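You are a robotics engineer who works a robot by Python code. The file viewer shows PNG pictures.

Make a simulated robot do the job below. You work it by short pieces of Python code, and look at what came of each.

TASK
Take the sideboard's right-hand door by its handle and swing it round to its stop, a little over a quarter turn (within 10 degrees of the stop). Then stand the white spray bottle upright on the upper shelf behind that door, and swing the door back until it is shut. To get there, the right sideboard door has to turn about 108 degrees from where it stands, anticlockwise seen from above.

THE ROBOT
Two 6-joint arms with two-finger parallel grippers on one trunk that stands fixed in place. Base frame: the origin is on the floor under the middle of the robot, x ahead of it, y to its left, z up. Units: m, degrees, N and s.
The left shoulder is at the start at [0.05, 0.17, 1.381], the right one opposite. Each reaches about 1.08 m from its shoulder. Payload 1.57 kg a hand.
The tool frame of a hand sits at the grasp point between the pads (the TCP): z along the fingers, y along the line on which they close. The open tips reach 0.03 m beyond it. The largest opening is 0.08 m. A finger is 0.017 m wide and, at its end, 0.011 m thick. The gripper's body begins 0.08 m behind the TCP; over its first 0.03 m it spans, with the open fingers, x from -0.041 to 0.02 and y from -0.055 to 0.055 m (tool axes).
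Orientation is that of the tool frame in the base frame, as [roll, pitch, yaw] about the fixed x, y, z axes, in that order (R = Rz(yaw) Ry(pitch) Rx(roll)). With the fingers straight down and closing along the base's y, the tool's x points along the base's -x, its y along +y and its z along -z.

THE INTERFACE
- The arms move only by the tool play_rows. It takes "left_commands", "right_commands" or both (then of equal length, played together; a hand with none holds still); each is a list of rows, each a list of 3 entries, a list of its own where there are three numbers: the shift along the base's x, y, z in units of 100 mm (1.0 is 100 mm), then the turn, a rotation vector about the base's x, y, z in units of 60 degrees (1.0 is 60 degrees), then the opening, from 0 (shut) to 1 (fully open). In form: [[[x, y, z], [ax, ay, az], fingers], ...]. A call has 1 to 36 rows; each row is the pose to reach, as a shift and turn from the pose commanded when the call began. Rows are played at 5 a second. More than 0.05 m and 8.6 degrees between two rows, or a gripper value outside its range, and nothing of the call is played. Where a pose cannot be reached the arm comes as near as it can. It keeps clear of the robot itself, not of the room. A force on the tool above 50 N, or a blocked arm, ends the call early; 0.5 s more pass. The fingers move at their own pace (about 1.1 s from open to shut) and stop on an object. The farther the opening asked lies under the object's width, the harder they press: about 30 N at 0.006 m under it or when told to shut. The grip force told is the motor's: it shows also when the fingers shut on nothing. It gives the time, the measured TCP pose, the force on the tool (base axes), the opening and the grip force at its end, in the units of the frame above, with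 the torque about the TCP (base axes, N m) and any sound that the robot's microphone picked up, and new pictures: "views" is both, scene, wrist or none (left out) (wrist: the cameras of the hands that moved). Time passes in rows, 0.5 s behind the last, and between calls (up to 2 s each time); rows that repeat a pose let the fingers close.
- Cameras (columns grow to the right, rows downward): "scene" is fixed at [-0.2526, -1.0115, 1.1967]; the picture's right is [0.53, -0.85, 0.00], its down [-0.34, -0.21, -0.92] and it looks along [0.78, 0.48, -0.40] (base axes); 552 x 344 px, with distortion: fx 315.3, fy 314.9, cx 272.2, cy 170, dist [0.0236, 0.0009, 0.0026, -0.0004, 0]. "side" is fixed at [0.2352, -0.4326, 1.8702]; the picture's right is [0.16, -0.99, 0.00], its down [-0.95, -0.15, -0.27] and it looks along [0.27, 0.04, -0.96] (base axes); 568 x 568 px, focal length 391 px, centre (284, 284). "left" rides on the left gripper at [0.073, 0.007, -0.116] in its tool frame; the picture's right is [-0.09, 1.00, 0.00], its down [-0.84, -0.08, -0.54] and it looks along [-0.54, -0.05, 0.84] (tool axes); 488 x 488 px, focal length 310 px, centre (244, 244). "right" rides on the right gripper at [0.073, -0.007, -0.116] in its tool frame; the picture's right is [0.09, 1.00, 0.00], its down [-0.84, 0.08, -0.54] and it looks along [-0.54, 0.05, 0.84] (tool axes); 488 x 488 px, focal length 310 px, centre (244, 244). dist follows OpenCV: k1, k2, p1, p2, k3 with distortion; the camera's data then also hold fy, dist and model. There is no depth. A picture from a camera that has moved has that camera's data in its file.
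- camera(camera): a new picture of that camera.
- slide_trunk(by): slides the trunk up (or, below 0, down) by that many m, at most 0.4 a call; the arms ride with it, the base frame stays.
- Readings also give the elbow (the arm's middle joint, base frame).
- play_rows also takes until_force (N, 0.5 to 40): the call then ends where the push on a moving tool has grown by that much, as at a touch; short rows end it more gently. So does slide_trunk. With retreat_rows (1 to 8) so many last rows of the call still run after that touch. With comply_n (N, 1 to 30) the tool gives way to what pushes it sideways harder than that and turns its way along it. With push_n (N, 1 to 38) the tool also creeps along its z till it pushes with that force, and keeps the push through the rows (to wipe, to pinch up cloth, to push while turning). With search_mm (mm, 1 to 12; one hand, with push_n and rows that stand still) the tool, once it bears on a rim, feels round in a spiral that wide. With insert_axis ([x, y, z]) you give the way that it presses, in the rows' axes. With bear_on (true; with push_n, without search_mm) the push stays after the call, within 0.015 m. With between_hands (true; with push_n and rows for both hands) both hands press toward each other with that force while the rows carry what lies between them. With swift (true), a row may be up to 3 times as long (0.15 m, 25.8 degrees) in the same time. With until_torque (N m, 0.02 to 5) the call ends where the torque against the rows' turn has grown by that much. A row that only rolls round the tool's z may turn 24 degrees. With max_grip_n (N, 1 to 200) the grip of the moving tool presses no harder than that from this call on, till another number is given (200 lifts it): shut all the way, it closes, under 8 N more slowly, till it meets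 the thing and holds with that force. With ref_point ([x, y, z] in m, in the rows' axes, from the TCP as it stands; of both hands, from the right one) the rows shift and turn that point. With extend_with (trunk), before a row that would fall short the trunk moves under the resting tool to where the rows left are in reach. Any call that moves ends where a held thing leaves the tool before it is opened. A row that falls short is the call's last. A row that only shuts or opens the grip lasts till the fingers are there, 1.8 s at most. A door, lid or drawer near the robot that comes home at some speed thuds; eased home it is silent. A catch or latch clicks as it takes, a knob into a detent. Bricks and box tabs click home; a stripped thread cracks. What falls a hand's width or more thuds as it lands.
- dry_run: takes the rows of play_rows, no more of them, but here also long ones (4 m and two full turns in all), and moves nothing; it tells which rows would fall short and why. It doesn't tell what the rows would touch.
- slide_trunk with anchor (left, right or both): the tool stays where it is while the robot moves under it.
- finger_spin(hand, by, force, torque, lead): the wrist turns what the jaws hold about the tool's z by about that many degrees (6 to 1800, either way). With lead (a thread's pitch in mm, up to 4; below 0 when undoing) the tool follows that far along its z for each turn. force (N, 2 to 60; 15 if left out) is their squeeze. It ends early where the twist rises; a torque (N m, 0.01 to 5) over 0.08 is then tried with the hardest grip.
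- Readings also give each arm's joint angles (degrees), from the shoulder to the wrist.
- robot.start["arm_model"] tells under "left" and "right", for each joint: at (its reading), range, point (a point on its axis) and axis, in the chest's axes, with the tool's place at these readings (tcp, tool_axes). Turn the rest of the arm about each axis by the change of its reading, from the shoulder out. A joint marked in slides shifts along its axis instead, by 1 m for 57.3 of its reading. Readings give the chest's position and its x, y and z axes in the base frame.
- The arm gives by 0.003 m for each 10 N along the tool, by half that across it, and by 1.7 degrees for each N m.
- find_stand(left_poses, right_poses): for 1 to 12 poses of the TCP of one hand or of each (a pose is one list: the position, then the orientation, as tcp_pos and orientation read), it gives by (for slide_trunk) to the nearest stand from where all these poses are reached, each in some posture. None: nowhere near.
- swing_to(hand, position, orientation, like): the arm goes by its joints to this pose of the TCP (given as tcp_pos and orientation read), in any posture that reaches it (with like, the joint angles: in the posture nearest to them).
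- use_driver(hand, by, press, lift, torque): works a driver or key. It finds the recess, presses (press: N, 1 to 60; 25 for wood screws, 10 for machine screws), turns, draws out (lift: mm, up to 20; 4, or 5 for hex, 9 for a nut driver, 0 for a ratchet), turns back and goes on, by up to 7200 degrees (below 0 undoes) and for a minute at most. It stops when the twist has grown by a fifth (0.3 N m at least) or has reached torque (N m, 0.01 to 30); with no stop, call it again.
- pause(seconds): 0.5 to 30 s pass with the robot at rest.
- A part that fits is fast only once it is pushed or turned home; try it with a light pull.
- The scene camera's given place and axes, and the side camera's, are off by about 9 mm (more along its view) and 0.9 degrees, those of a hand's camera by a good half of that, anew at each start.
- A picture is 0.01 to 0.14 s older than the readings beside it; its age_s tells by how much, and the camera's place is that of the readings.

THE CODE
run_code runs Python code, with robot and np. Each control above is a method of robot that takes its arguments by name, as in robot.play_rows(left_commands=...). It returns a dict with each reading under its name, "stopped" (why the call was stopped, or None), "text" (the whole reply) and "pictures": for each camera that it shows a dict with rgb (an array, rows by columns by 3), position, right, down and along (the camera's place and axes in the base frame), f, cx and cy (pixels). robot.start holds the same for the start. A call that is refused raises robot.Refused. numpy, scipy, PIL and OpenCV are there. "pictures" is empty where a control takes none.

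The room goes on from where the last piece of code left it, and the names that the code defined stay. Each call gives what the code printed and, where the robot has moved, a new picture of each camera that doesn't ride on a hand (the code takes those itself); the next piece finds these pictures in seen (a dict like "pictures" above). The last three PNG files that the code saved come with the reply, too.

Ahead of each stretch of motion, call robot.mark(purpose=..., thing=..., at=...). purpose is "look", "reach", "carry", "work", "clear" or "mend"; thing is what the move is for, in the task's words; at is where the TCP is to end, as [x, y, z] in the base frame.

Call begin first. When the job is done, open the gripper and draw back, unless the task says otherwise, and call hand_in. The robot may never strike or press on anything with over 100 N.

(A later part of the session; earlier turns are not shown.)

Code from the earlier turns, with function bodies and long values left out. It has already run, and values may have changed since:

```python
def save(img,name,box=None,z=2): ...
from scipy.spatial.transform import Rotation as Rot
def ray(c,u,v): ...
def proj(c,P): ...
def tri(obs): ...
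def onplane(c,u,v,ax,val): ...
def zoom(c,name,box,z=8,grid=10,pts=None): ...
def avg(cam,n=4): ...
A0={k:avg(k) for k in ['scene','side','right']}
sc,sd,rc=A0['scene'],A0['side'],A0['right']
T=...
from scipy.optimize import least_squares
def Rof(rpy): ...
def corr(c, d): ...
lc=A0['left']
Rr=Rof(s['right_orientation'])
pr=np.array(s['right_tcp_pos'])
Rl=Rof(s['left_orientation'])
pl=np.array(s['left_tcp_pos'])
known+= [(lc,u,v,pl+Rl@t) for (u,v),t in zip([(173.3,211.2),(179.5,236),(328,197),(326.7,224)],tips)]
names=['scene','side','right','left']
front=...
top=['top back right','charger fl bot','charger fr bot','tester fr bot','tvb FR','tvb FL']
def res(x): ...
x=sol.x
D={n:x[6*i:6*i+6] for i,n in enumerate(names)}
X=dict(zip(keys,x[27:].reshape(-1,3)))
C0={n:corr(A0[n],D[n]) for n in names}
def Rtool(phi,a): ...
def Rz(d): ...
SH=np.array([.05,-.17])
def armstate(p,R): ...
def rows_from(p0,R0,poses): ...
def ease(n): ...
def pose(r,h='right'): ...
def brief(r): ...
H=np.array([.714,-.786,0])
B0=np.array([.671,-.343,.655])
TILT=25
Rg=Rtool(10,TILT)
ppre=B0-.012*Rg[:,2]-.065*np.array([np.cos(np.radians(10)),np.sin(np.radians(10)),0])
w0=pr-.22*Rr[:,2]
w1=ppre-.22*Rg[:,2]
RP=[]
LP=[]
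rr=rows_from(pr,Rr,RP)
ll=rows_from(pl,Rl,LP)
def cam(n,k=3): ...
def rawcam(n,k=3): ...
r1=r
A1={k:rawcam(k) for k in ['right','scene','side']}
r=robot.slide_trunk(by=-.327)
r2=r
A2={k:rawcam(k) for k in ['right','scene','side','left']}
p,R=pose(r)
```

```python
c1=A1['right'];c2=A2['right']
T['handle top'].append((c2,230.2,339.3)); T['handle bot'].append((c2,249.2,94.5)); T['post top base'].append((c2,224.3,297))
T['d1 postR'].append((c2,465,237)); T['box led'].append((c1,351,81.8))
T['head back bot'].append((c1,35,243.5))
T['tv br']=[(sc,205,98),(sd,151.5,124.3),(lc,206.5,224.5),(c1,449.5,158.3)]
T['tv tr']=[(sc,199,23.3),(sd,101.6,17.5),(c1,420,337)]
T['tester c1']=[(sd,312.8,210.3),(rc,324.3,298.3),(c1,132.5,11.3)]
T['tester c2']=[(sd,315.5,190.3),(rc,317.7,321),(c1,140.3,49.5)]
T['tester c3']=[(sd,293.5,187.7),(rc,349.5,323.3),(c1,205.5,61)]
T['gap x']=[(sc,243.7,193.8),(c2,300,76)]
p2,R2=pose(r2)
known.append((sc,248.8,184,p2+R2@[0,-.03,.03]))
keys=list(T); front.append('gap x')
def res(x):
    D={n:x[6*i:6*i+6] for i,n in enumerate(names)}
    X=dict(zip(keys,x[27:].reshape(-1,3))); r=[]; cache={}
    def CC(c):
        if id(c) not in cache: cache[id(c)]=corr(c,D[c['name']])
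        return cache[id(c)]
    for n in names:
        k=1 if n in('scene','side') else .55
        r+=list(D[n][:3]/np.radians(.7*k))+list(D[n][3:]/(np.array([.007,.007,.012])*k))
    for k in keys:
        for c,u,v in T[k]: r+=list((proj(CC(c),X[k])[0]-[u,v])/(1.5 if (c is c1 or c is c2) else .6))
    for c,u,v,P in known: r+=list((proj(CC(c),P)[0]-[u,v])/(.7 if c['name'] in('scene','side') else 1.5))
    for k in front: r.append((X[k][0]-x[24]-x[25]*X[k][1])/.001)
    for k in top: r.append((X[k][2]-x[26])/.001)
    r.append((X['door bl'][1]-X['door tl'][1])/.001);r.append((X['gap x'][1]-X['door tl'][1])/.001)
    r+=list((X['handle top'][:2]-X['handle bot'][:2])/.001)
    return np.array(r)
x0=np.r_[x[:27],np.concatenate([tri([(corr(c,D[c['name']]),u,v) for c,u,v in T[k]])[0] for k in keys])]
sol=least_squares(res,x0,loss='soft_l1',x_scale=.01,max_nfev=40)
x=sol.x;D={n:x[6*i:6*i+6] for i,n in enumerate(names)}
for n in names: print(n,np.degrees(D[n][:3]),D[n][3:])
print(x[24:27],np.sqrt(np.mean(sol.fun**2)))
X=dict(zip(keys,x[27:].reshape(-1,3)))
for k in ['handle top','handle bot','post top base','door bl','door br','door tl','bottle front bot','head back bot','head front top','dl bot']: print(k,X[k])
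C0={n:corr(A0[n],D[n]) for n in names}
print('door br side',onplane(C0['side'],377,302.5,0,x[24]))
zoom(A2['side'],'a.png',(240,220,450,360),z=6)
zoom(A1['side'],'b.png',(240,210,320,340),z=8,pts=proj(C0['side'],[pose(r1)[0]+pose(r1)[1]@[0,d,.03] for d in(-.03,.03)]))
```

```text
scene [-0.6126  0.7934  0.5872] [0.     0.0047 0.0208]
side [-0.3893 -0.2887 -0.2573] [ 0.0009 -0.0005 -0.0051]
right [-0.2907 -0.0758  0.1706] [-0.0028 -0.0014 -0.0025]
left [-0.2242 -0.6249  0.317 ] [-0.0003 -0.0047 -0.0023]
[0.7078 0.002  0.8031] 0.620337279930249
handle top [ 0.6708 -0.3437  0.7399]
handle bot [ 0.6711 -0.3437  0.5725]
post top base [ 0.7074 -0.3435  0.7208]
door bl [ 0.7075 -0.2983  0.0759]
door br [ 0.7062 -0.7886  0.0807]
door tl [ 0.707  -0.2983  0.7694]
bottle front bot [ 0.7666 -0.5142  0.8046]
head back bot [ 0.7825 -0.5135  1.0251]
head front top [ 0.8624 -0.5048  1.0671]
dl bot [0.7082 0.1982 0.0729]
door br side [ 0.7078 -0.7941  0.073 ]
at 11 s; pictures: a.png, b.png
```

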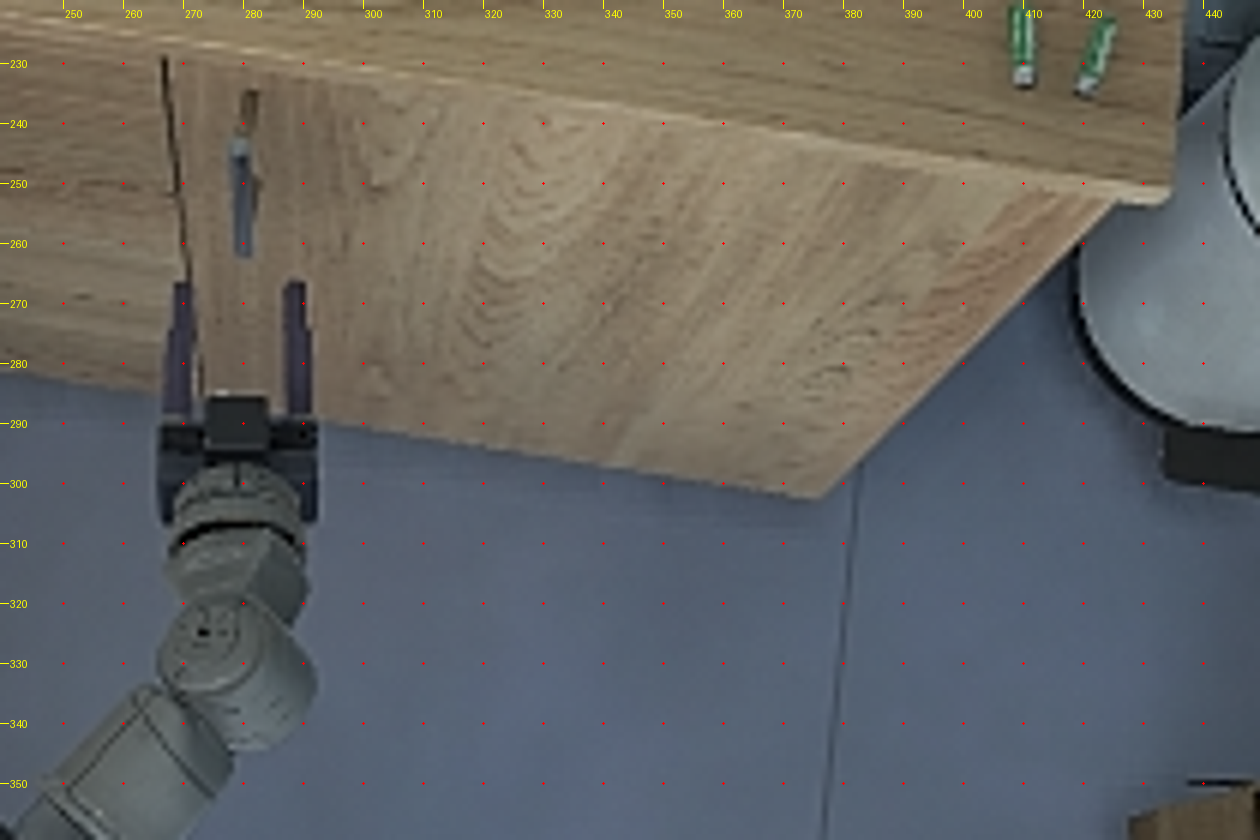

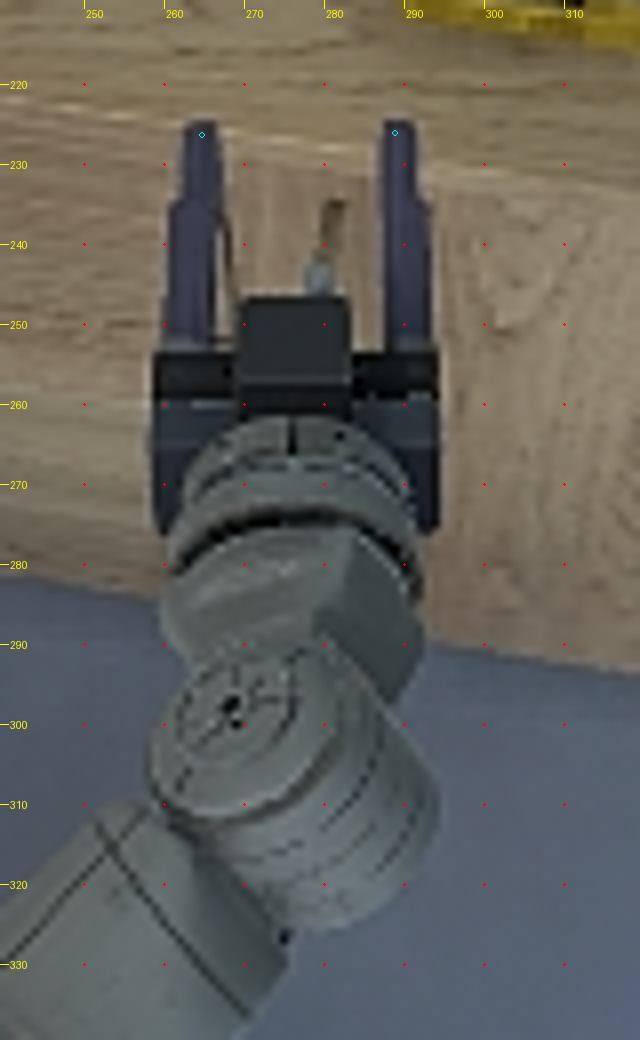

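```python
from scipy.interpolate import PchipInterpolator
B0=np.array([.671,-.3437,0]); H=np.array([.712,-.788,0]); ZG=p2[2]
PHI=PchipInterpolator([0,20,40,108],[10,26,30,24])
def doorpose(al,off=.011):
    ph=float(PHI(al)); b=H+Rz(al)@(B0-H)
    p=b-off*np.array([np.cos(np.radians(ph)),np.sin(np.radians(ph)),0]); p[2]=ZG
    return p,Rtool(ph,TILT)
for al in range(0,109,9): print(al,armstate(*doorpose(al)))
print(robot.dry_run(right_commands=rows_from(p2,R2,[(*doorpose(a),0) for a in np.linspace(0,108,28)]))['text'])
pg,Rg=doorpose(0)
ps=[(p2+(pg-p2)*t,Rg,.6-.2*t) for t in ease(5)]+[(pg,Rg,0)]
robot.mark(purpose='reach',thing="handle of the sideboard's right-hand door",at=[float(v) for v in pg])
r=robot.play_rows(right_commands=rows_from(p2,R2,ps),max_grip_n=25); brief(r); r3=r
print(pg)
c=cam('right'); zoom(c,'a.png',(0,0,488,488),z=2,grid=20,pts=proj(c,[X[k] for k in ['handle top','handle bot','post top base','door tl']]))
```

```text
0 {'L': np.float64(0.464), 'dir': np.float64(-26.9), 'pitch': np.float64(43.6), 'wz': np.float64(0.753)}
9 {'L': np.float64(0.435), 'dir': np.float64(-35.8), 'pitch': np.float64(58.5), 'wz': np.float64(0.753)}
18 {'L': np.float64(0.419), 'dir': np.float64(-45.2), 'pitch': np.float64(72.4), 'wz': np.float64(0.753)}
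27 {'L': np.float64(0.415), 'dir': np.float64(-55.0), 'pitch': np.float64(83.7), 'wz': np.float64(0.753)}
36 {'L': np.float64(0.429), 'dir': np.float64(-64.4), 'pitch': np.float64(93.8), 'wz': np.float64(0.753)}
45 {'L': np.float64(0.459), 'dir': np.float64(-72.7), 'pitch': np.float64(101.5), 'wz': np.float64(0.753)}
54 {'L': np.float64(0.504), 'dir': np.float64(-79.0), 'pitch': np.float64(107.1), 'wz': np.float64(0.753)}
63 {'L': np.float64(0.561), 'dir': np.float64(-83.4), 'pitch': np.float64(110.9), 'wz': np.float64(0.753)}
72 {'L': np.float64(0.624), 'dir': np.float64(-86.0), 'pitch': np.float64(112.9), 'wz': np.float64(0.753)}
81 {'L': np.float64(0.691), 'dir': np.float64(-87.3), 'pitch': np.float64(113.4), 'wz': np.float64(0.753)}
90 {'L': np.float64(0.757), 'dir': np.float64(-87.6), 'pitch': np.float64(112.7), 'wz': np.float64(0.753)}
99 {'L': np.float64(0.821), 'dir': np.float64(-87.2), 'pitch': np.float64(111.0), 'wz': np.float64(0.753)}
108 {'L': np.float64(0.882), 'dir': np.float64(-86.1), 'pitch': np.float64(108.2), 'wz': np.float64(0.753)}
right hand would fall short: row 28 (row 28: joint 2, 3 at its end (1 is at the shoulder); short by 0.013 m and 0.0 degrees; no clear posture reaches the last pose from here; with extend_with the robot looks for a place from which the rows are in reach)
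stopped: None
time_s: 14.2
left_tcp_pos: [0.5325, 0.1695, 0.5331]
left_ft_force: [0.6, -0.2, -0.8]
right_tcp_pos: [0.6588, -0.3452, 0.6605]
right_orientation: [179.9, 65.0, -169.6]
right_ft_force: [-0.7, 0.4, 0.4]
right_moment: [-0.01, -0.08, 0.0]
right_gripper_width: 0.0115
right_gripper_force: 25.0
right_joint angles: [27.2, 0.0, 1.8, 1.8, 52.6, -44.0, -61.3]
right_elbow: [0.3731, -0.3344, 0.7564]
right joints allow a turn about the tool's z of: [230.0, -110.0]
trunk travel left (down, up): [-0.259, 0.711]
chest position: [-0.001, -0.0006, 0.7523]
[ 0.6602 -0.3456  0.6605]
at 14 s; pictures: scene, side, a.png
```

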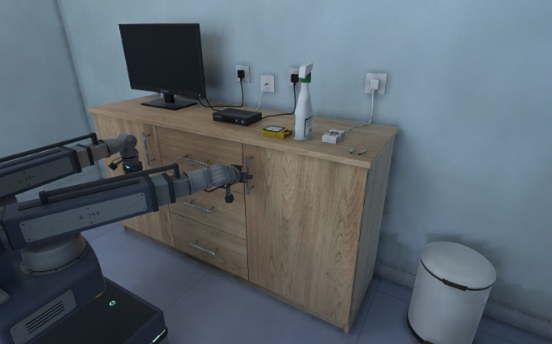

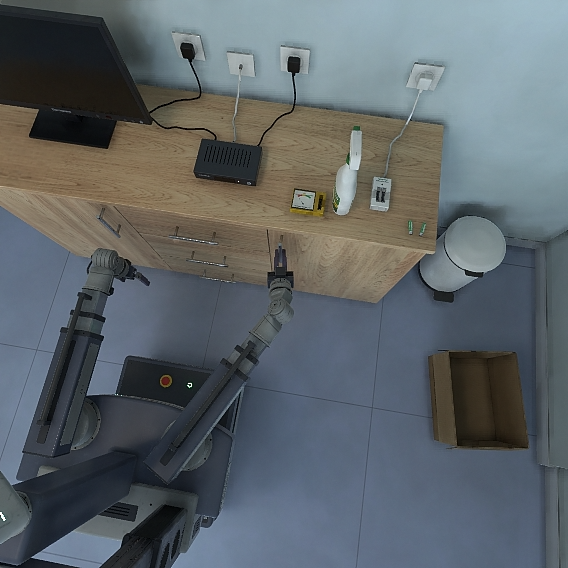

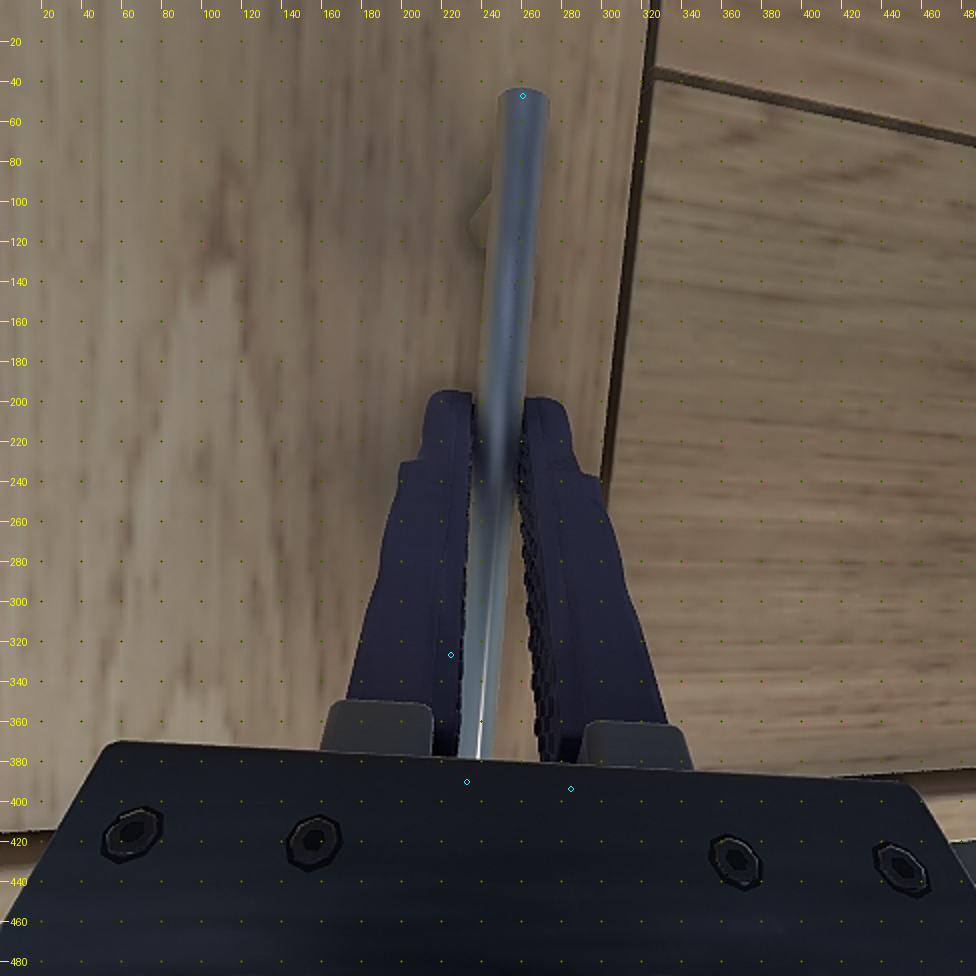

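```python
def swing(a0,a1,n,g=0,**kw):
    p0,R0=doorpose(a0)
    return robot.play_rows(right_commands=rows_from(p0,R0,[(*doorpose(a0+(a1-a0)*t),g) for t in ease(n)]),**kw)
def doorpts(al):
    return [H+Rz(al)@(np.array(q)-H) for q in [(.707,-.300,.772),(.707,-.300,.075),(.725,-.300,.772),(.725,-.300,.075),(.707,-.791,.772),(.707,-.791,.075),(.671,-.3437,.74),(.671,-.3437,.572)]]
def doorcheck(r,al):
    f=np.array(r['right_ft_force']); rad=Rz(al)@(B0-H); rad/=np.linalg.norm(rad)
    print('plan',doorpose(al)[0],'meas',r['right_tcp_pos'],'F radial',f@rad,'tangent',f@np.cross([0,0,1],rad))
    cs=[cam(k) for k in ('right','side','scene')]
    zoom(cs[0],'a.png',(0,0,488,488),z=2,grid=20,pts=proj(cs[0],doorpts(al)))
    zoom(cs[1],'b.png',(250,220,520,470),z=4.5,pts=proj(cs[1],doorpts(al)))
    zoom(cs[2],'c.png',(190,120,420,344),z=5,pts=proj(cs[2],doorpts(al)))
    return cs
robot.mark(purpose='work',thing="sideboard's right-hand door",at=[float(v) for v in doorpose(106)[0]])
r=swing(0,25,13); brief(r); r4=r; cs4=doorcheck(r,25)
```

```text
stopped: None
time_s: 17.1
left_tcp_pos: [0.5327, 0.1686, 0.534]
left_ft_force: [0.4, 0.3, 0.5]
right_tcp_pos: [0.4765, -0.4066, 0.6607]
right_orientation: [-180.0, 65.0, -152.2]
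right_ft_force: [0.3, 1.9, 1.6]
right_moment: [0.01, -0.01, 0.18]
right_gripper_width: 0.0119
right_gripper_force: 24.9
right_joint angles: [52.8, 0.0, 0.4, 0.4, 64.8, -81.5, -86.0]
right_elbow: [0.2388, -0.4211, 0.7531]
right joints allow a turn about the tool's z of: [250.0, -80.0]
trunk travel left (down, up): [-0.259, 0.711]
chest position: [-0.0012, -0.0006, 0.7524]
plan [ 0.4773 -0.4077  0.6605] meas [0.4765, -0.4066, 0.6607] F radial 1.4896812800682773 tangent -1.2169016738480305
at 17 s; pictures: scene, side, a.png, b.png, c.png
```

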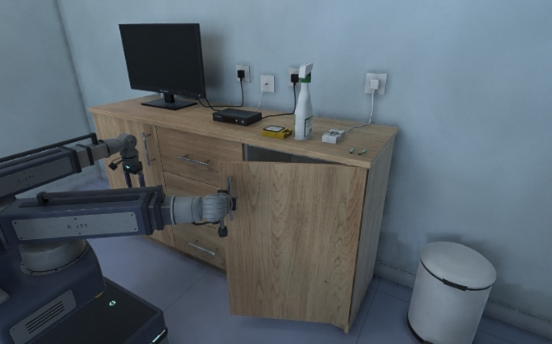

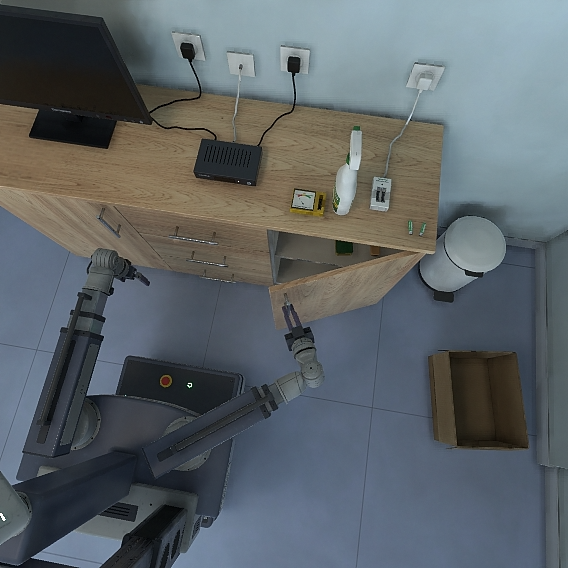

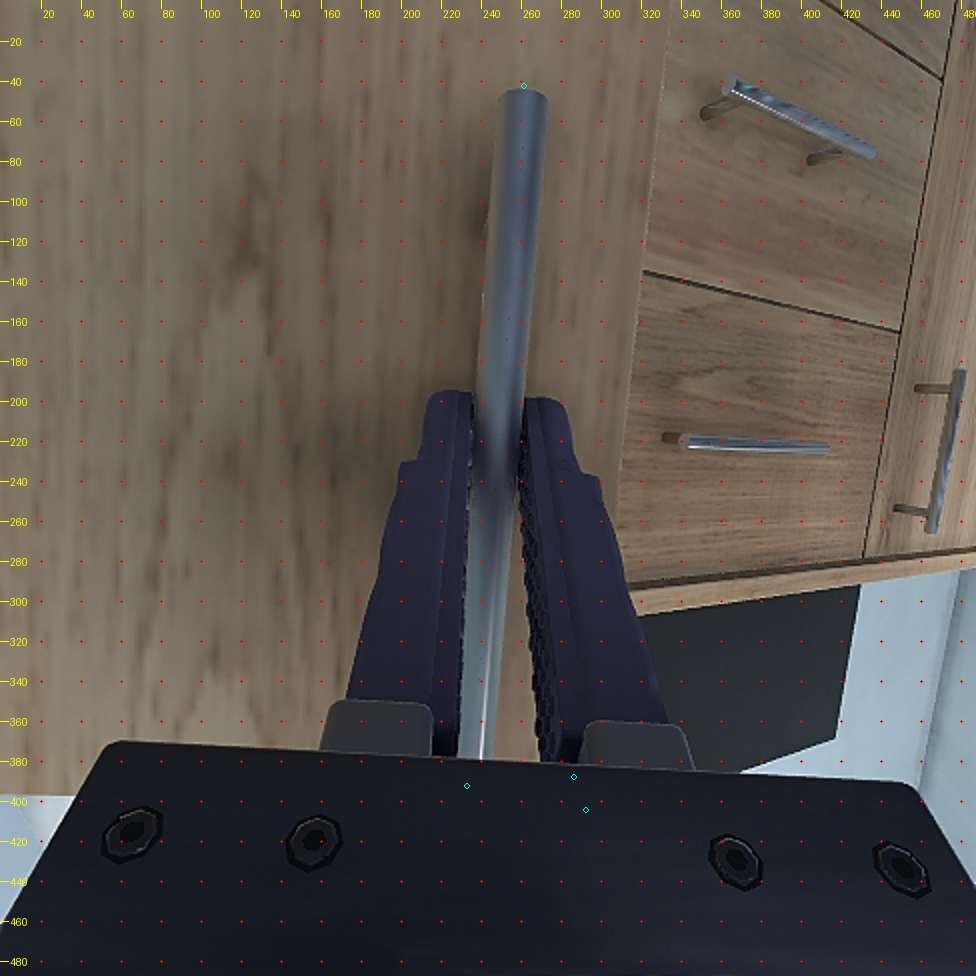

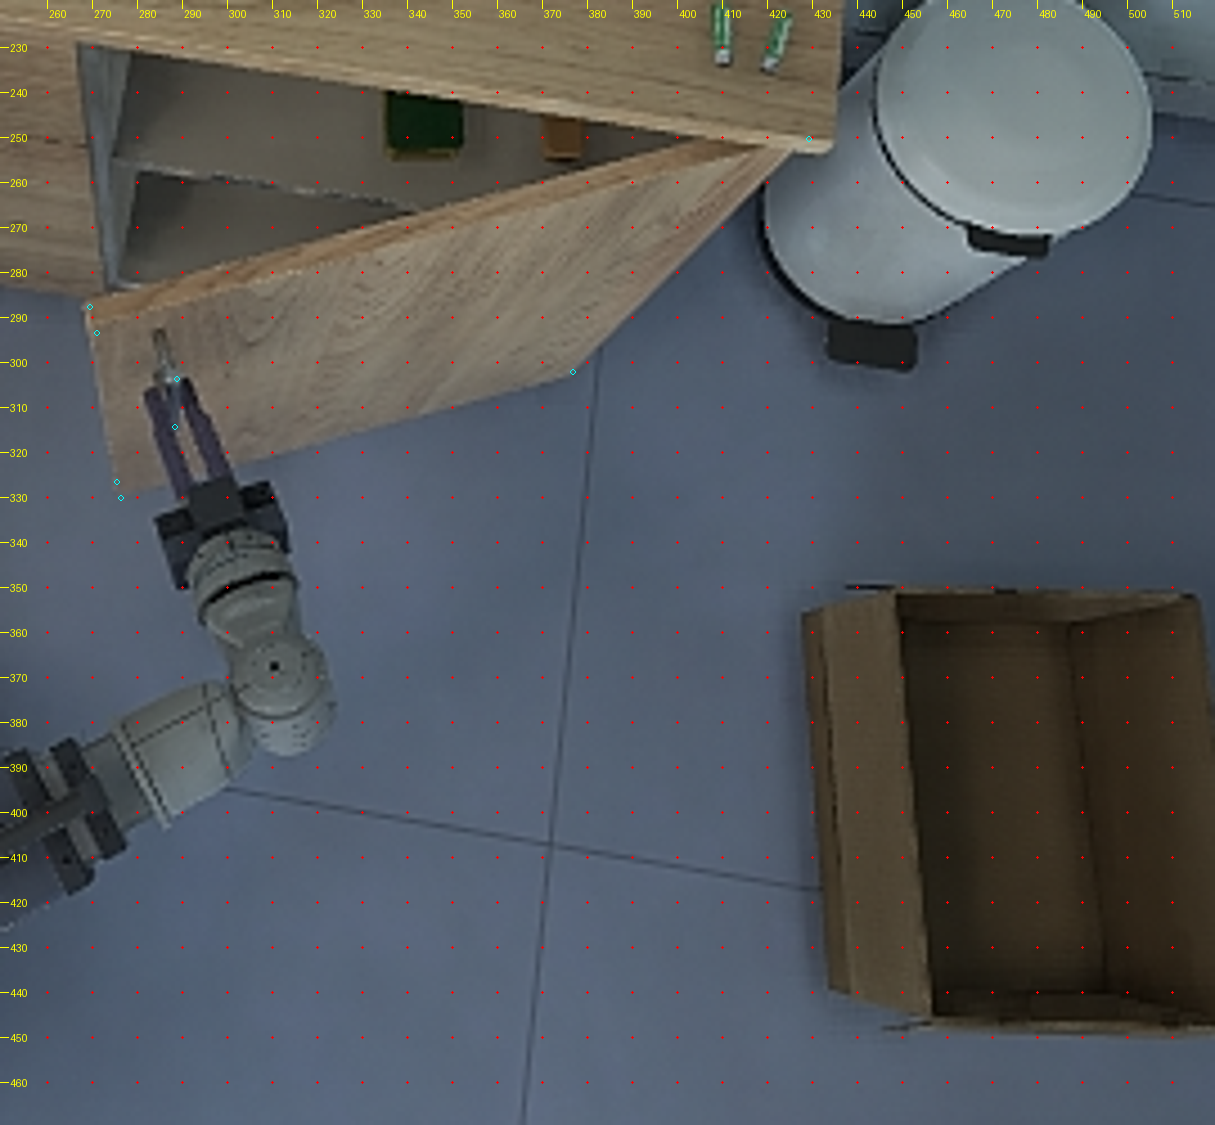

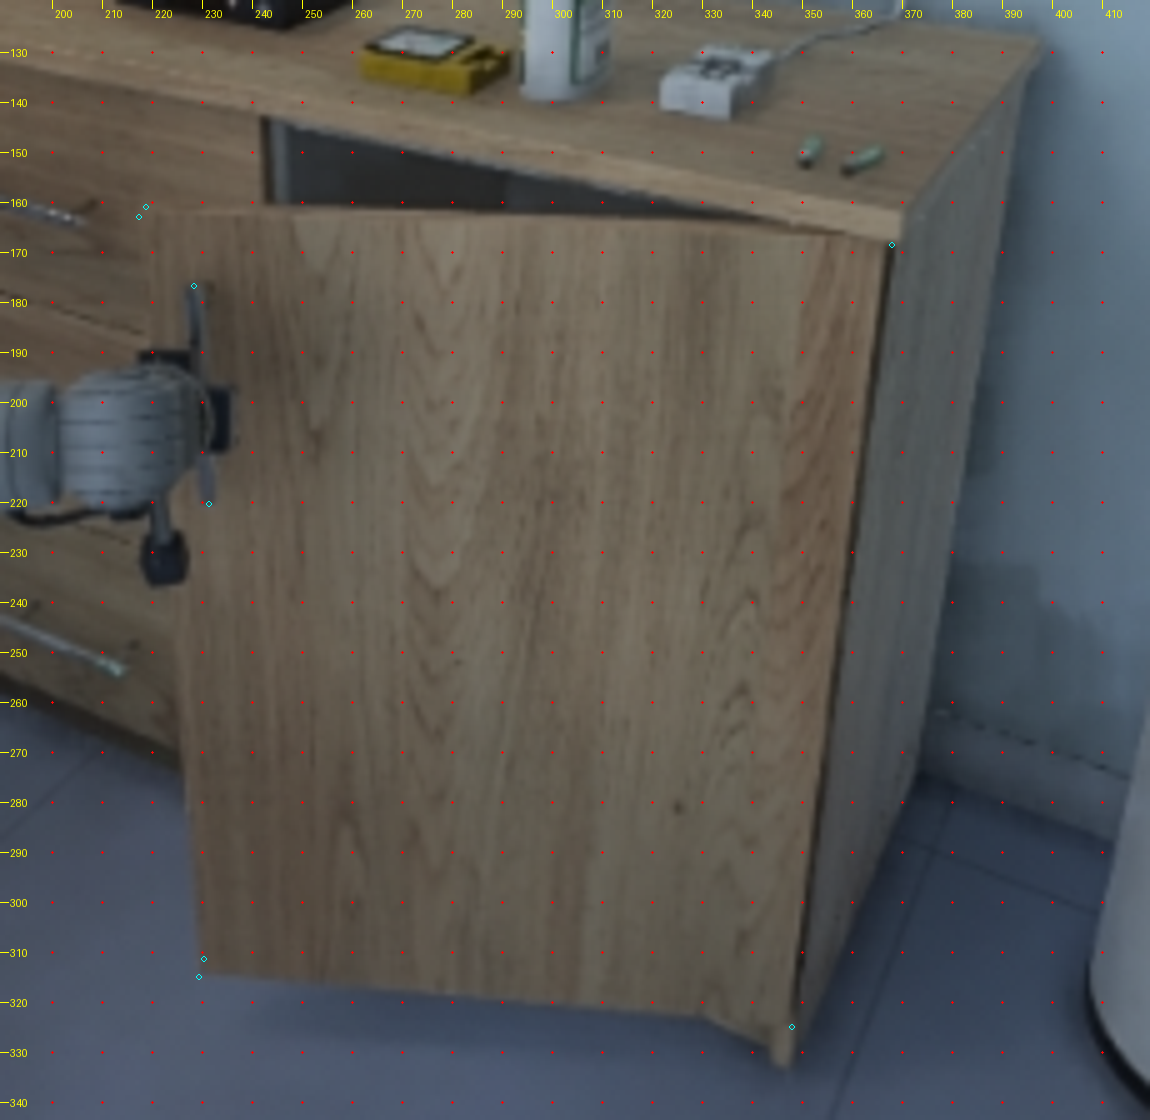

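```python
CMD=doorpose(25)
def play(poses,**kw):
    global CMD
    r=robot.play_rows(right_commands=rows_from(*CMD,poses),**kw)
    CMD=(np.array(poses[-1][0]),poses[-1][1]) if r['stopped'] is None else pose(r)
    return r
def dry(poses): print(robot.dry_run(right_commands=rows_from(*CMD,poses))['text'])
PHI=PchipInterpolator([0,20,40,108],[10,26,30,22])
H=np.array([.711,-.787,0])
dry([(*doorpose(a),0) for a in list(np.linspace(28,103,20))+[104,105,106,107]])
r=play([(*doorpose(25+55*t),0) for t in ease(20)]); brief(r); r5=r; cs5=doorcheck(r,80)
```

```text
every row is in reach
stopped: None
time_s: 21.4
left_tcp_pos: [0.5323, 0.1687, 0.5345]
left_ft_force: [0.0, 0.4, -0.1]
right_tcp_pos: [0.2516, -0.7546, 0.6607]
right_orientation: [-180.0, 65.1, -151.0]
right_ft_force: [-10.9, 0.4, 5.4]
right_moment: [-0.15, -0.1, 0.1]
right_gripper_width: 0.0118
right_gripper_force: 24.9
right_joint angles: [87.6, 0.0, 8.1, 8.1, 62.5, -113.9, -101.9]
right_elbow: [0.0736, -0.7503, 0.7522]
right joints allow a turn about the tool's z of: [80.0, -70.0]
trunk travel left (down, up): [-0.259, 0.711]
chest position: [-0.0016, 0.0001, 0.7527]
plan [ 0.2578 -0.7546  0.6605] meas [0.2516, -0.7546, 0.6607] F radial 10.894845483265744 tangent 0.5218638670802836
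at 21 s; pictures: scene, side, a.png, b.png, c.png
```

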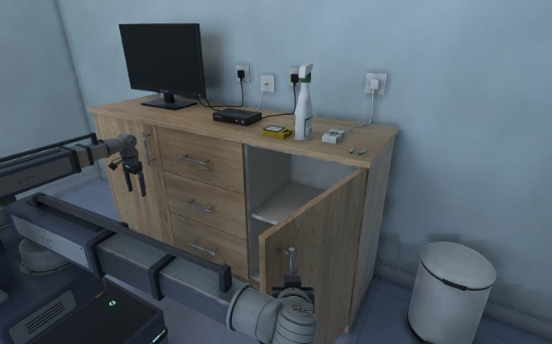

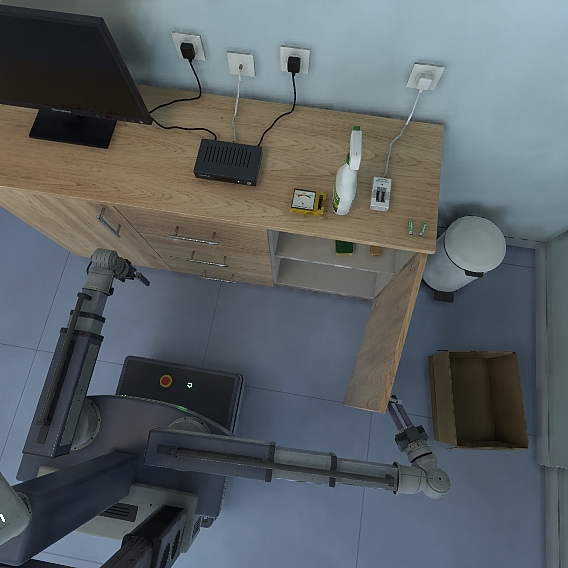

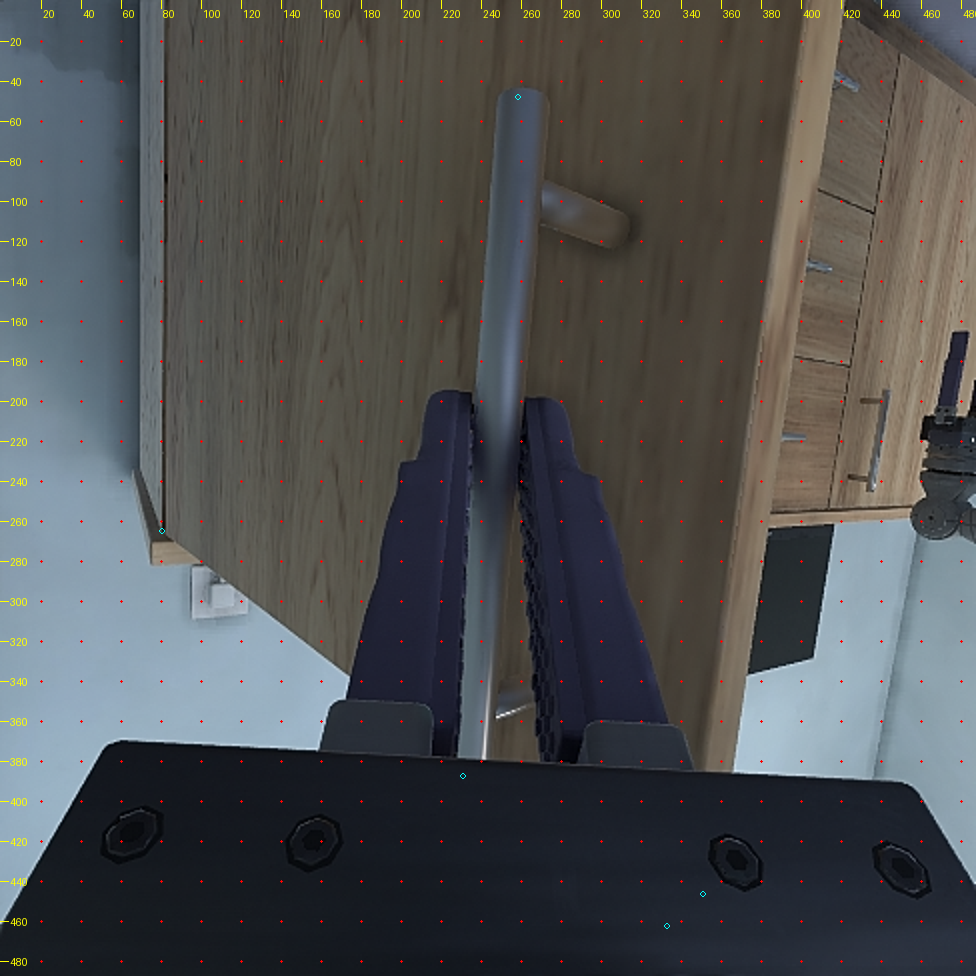

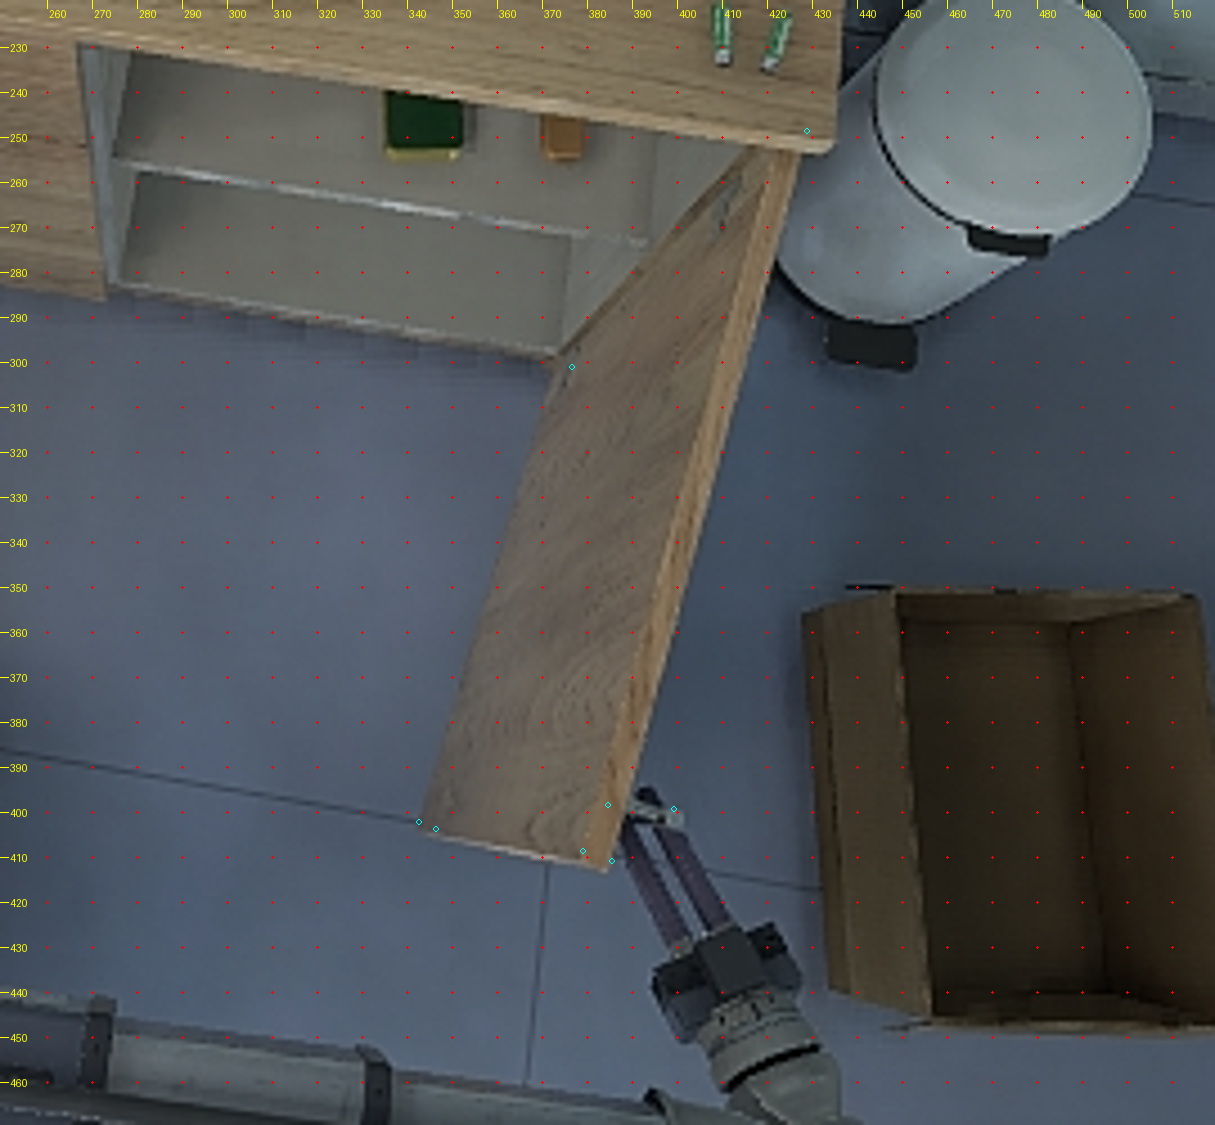

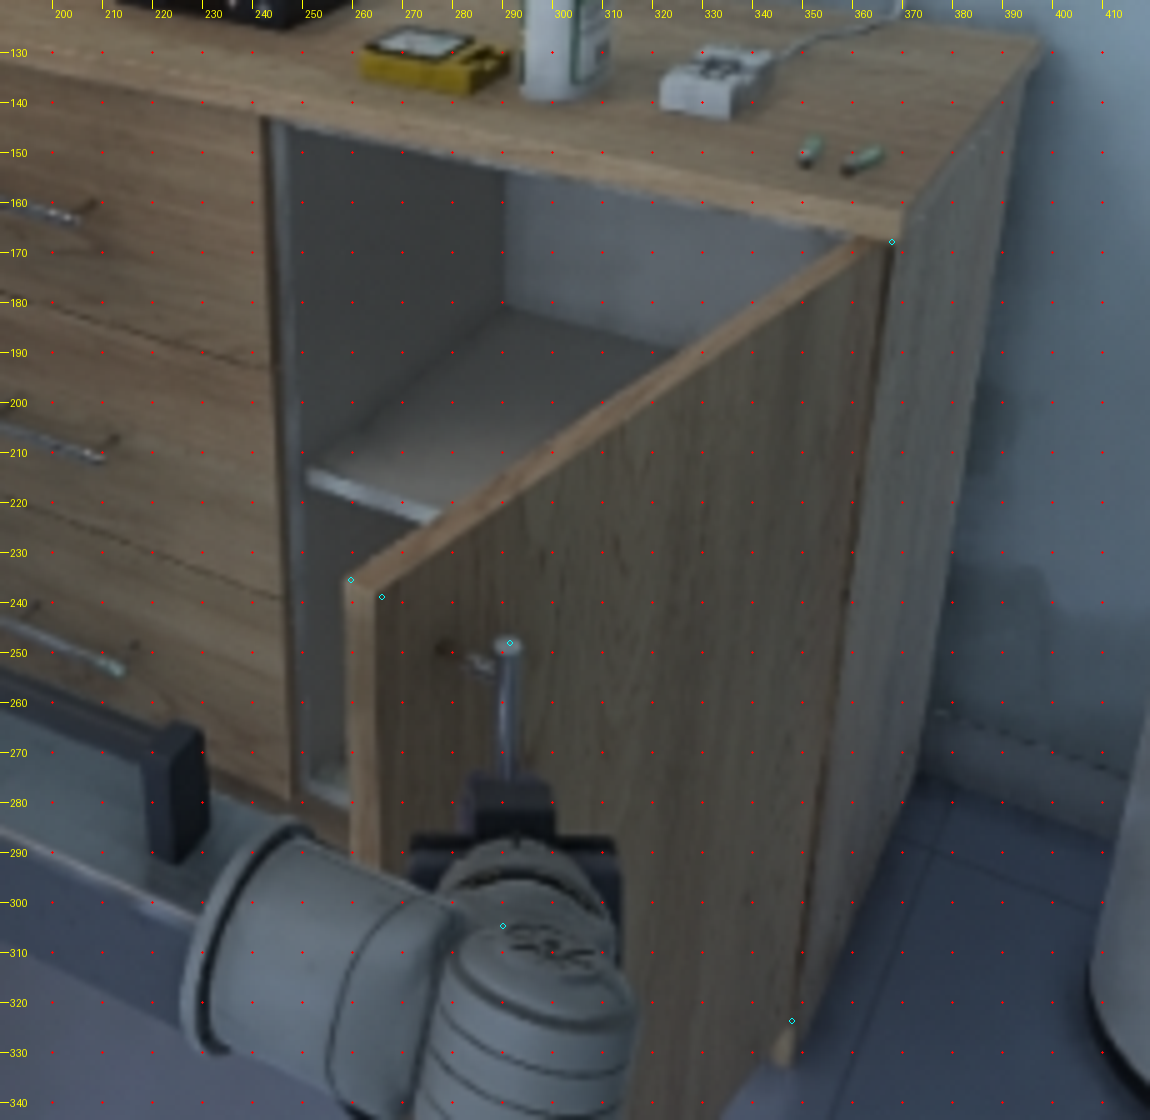

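```python
H=np.array([.707,-.789,0])
AE=107.
ps=[(*doorpose(80.3+(AE-80.3)*t),0) for t in ease(13)]
dry(ps); print(armstate(*doorpose(AE)))
r=play(ps); brief(r); r6=r; cs6=doorcheck(r,AE)
```

```text
every row is in reach
{'L': np.float64(0.865), 'dir': np.float64(-86.9), 'pitch': np.float64(107.4), 'wz': np.float64(0.753)}
stopped: None
time_s: 24.3
left_tcp_pos: [0.5326, 0.1683, 0.5342]
left_ft_force: [-0.4, 0.7, 0.4]
right_tcp_pos: [0.279, -0.9576, 0.6612]
right_orientation: [179.9, 65.2, -157.0]
right_ft_force: [-2.4, -1.6, 3.6]
right_moment: [0.06, -0.09, 0.2]
right_gripper_width: 0.0119
right_gripper_force: 24.9
right_joint angles: [86.9, 0.0, 13.4, 13.4, 63.8, -108.2, -98.7]
right_elbow: [0.0915, -0.9347, 0.7521]
right joints allow a turn about the tool's z of: [270.0, -70.0]
trunk travel left (down, up): [-0.259, 0.711]
chest position: [-0.0011, -0.0003, 0.7527]
plan [ 0.2815 -0.9578  0.6605] meas [0.279, -0.9576, 0.6612] F radial 2.820694506048765 tangent 0.6030609451343307
at 24 s; pictures: scene, side, a.png, b.png, c.png
```

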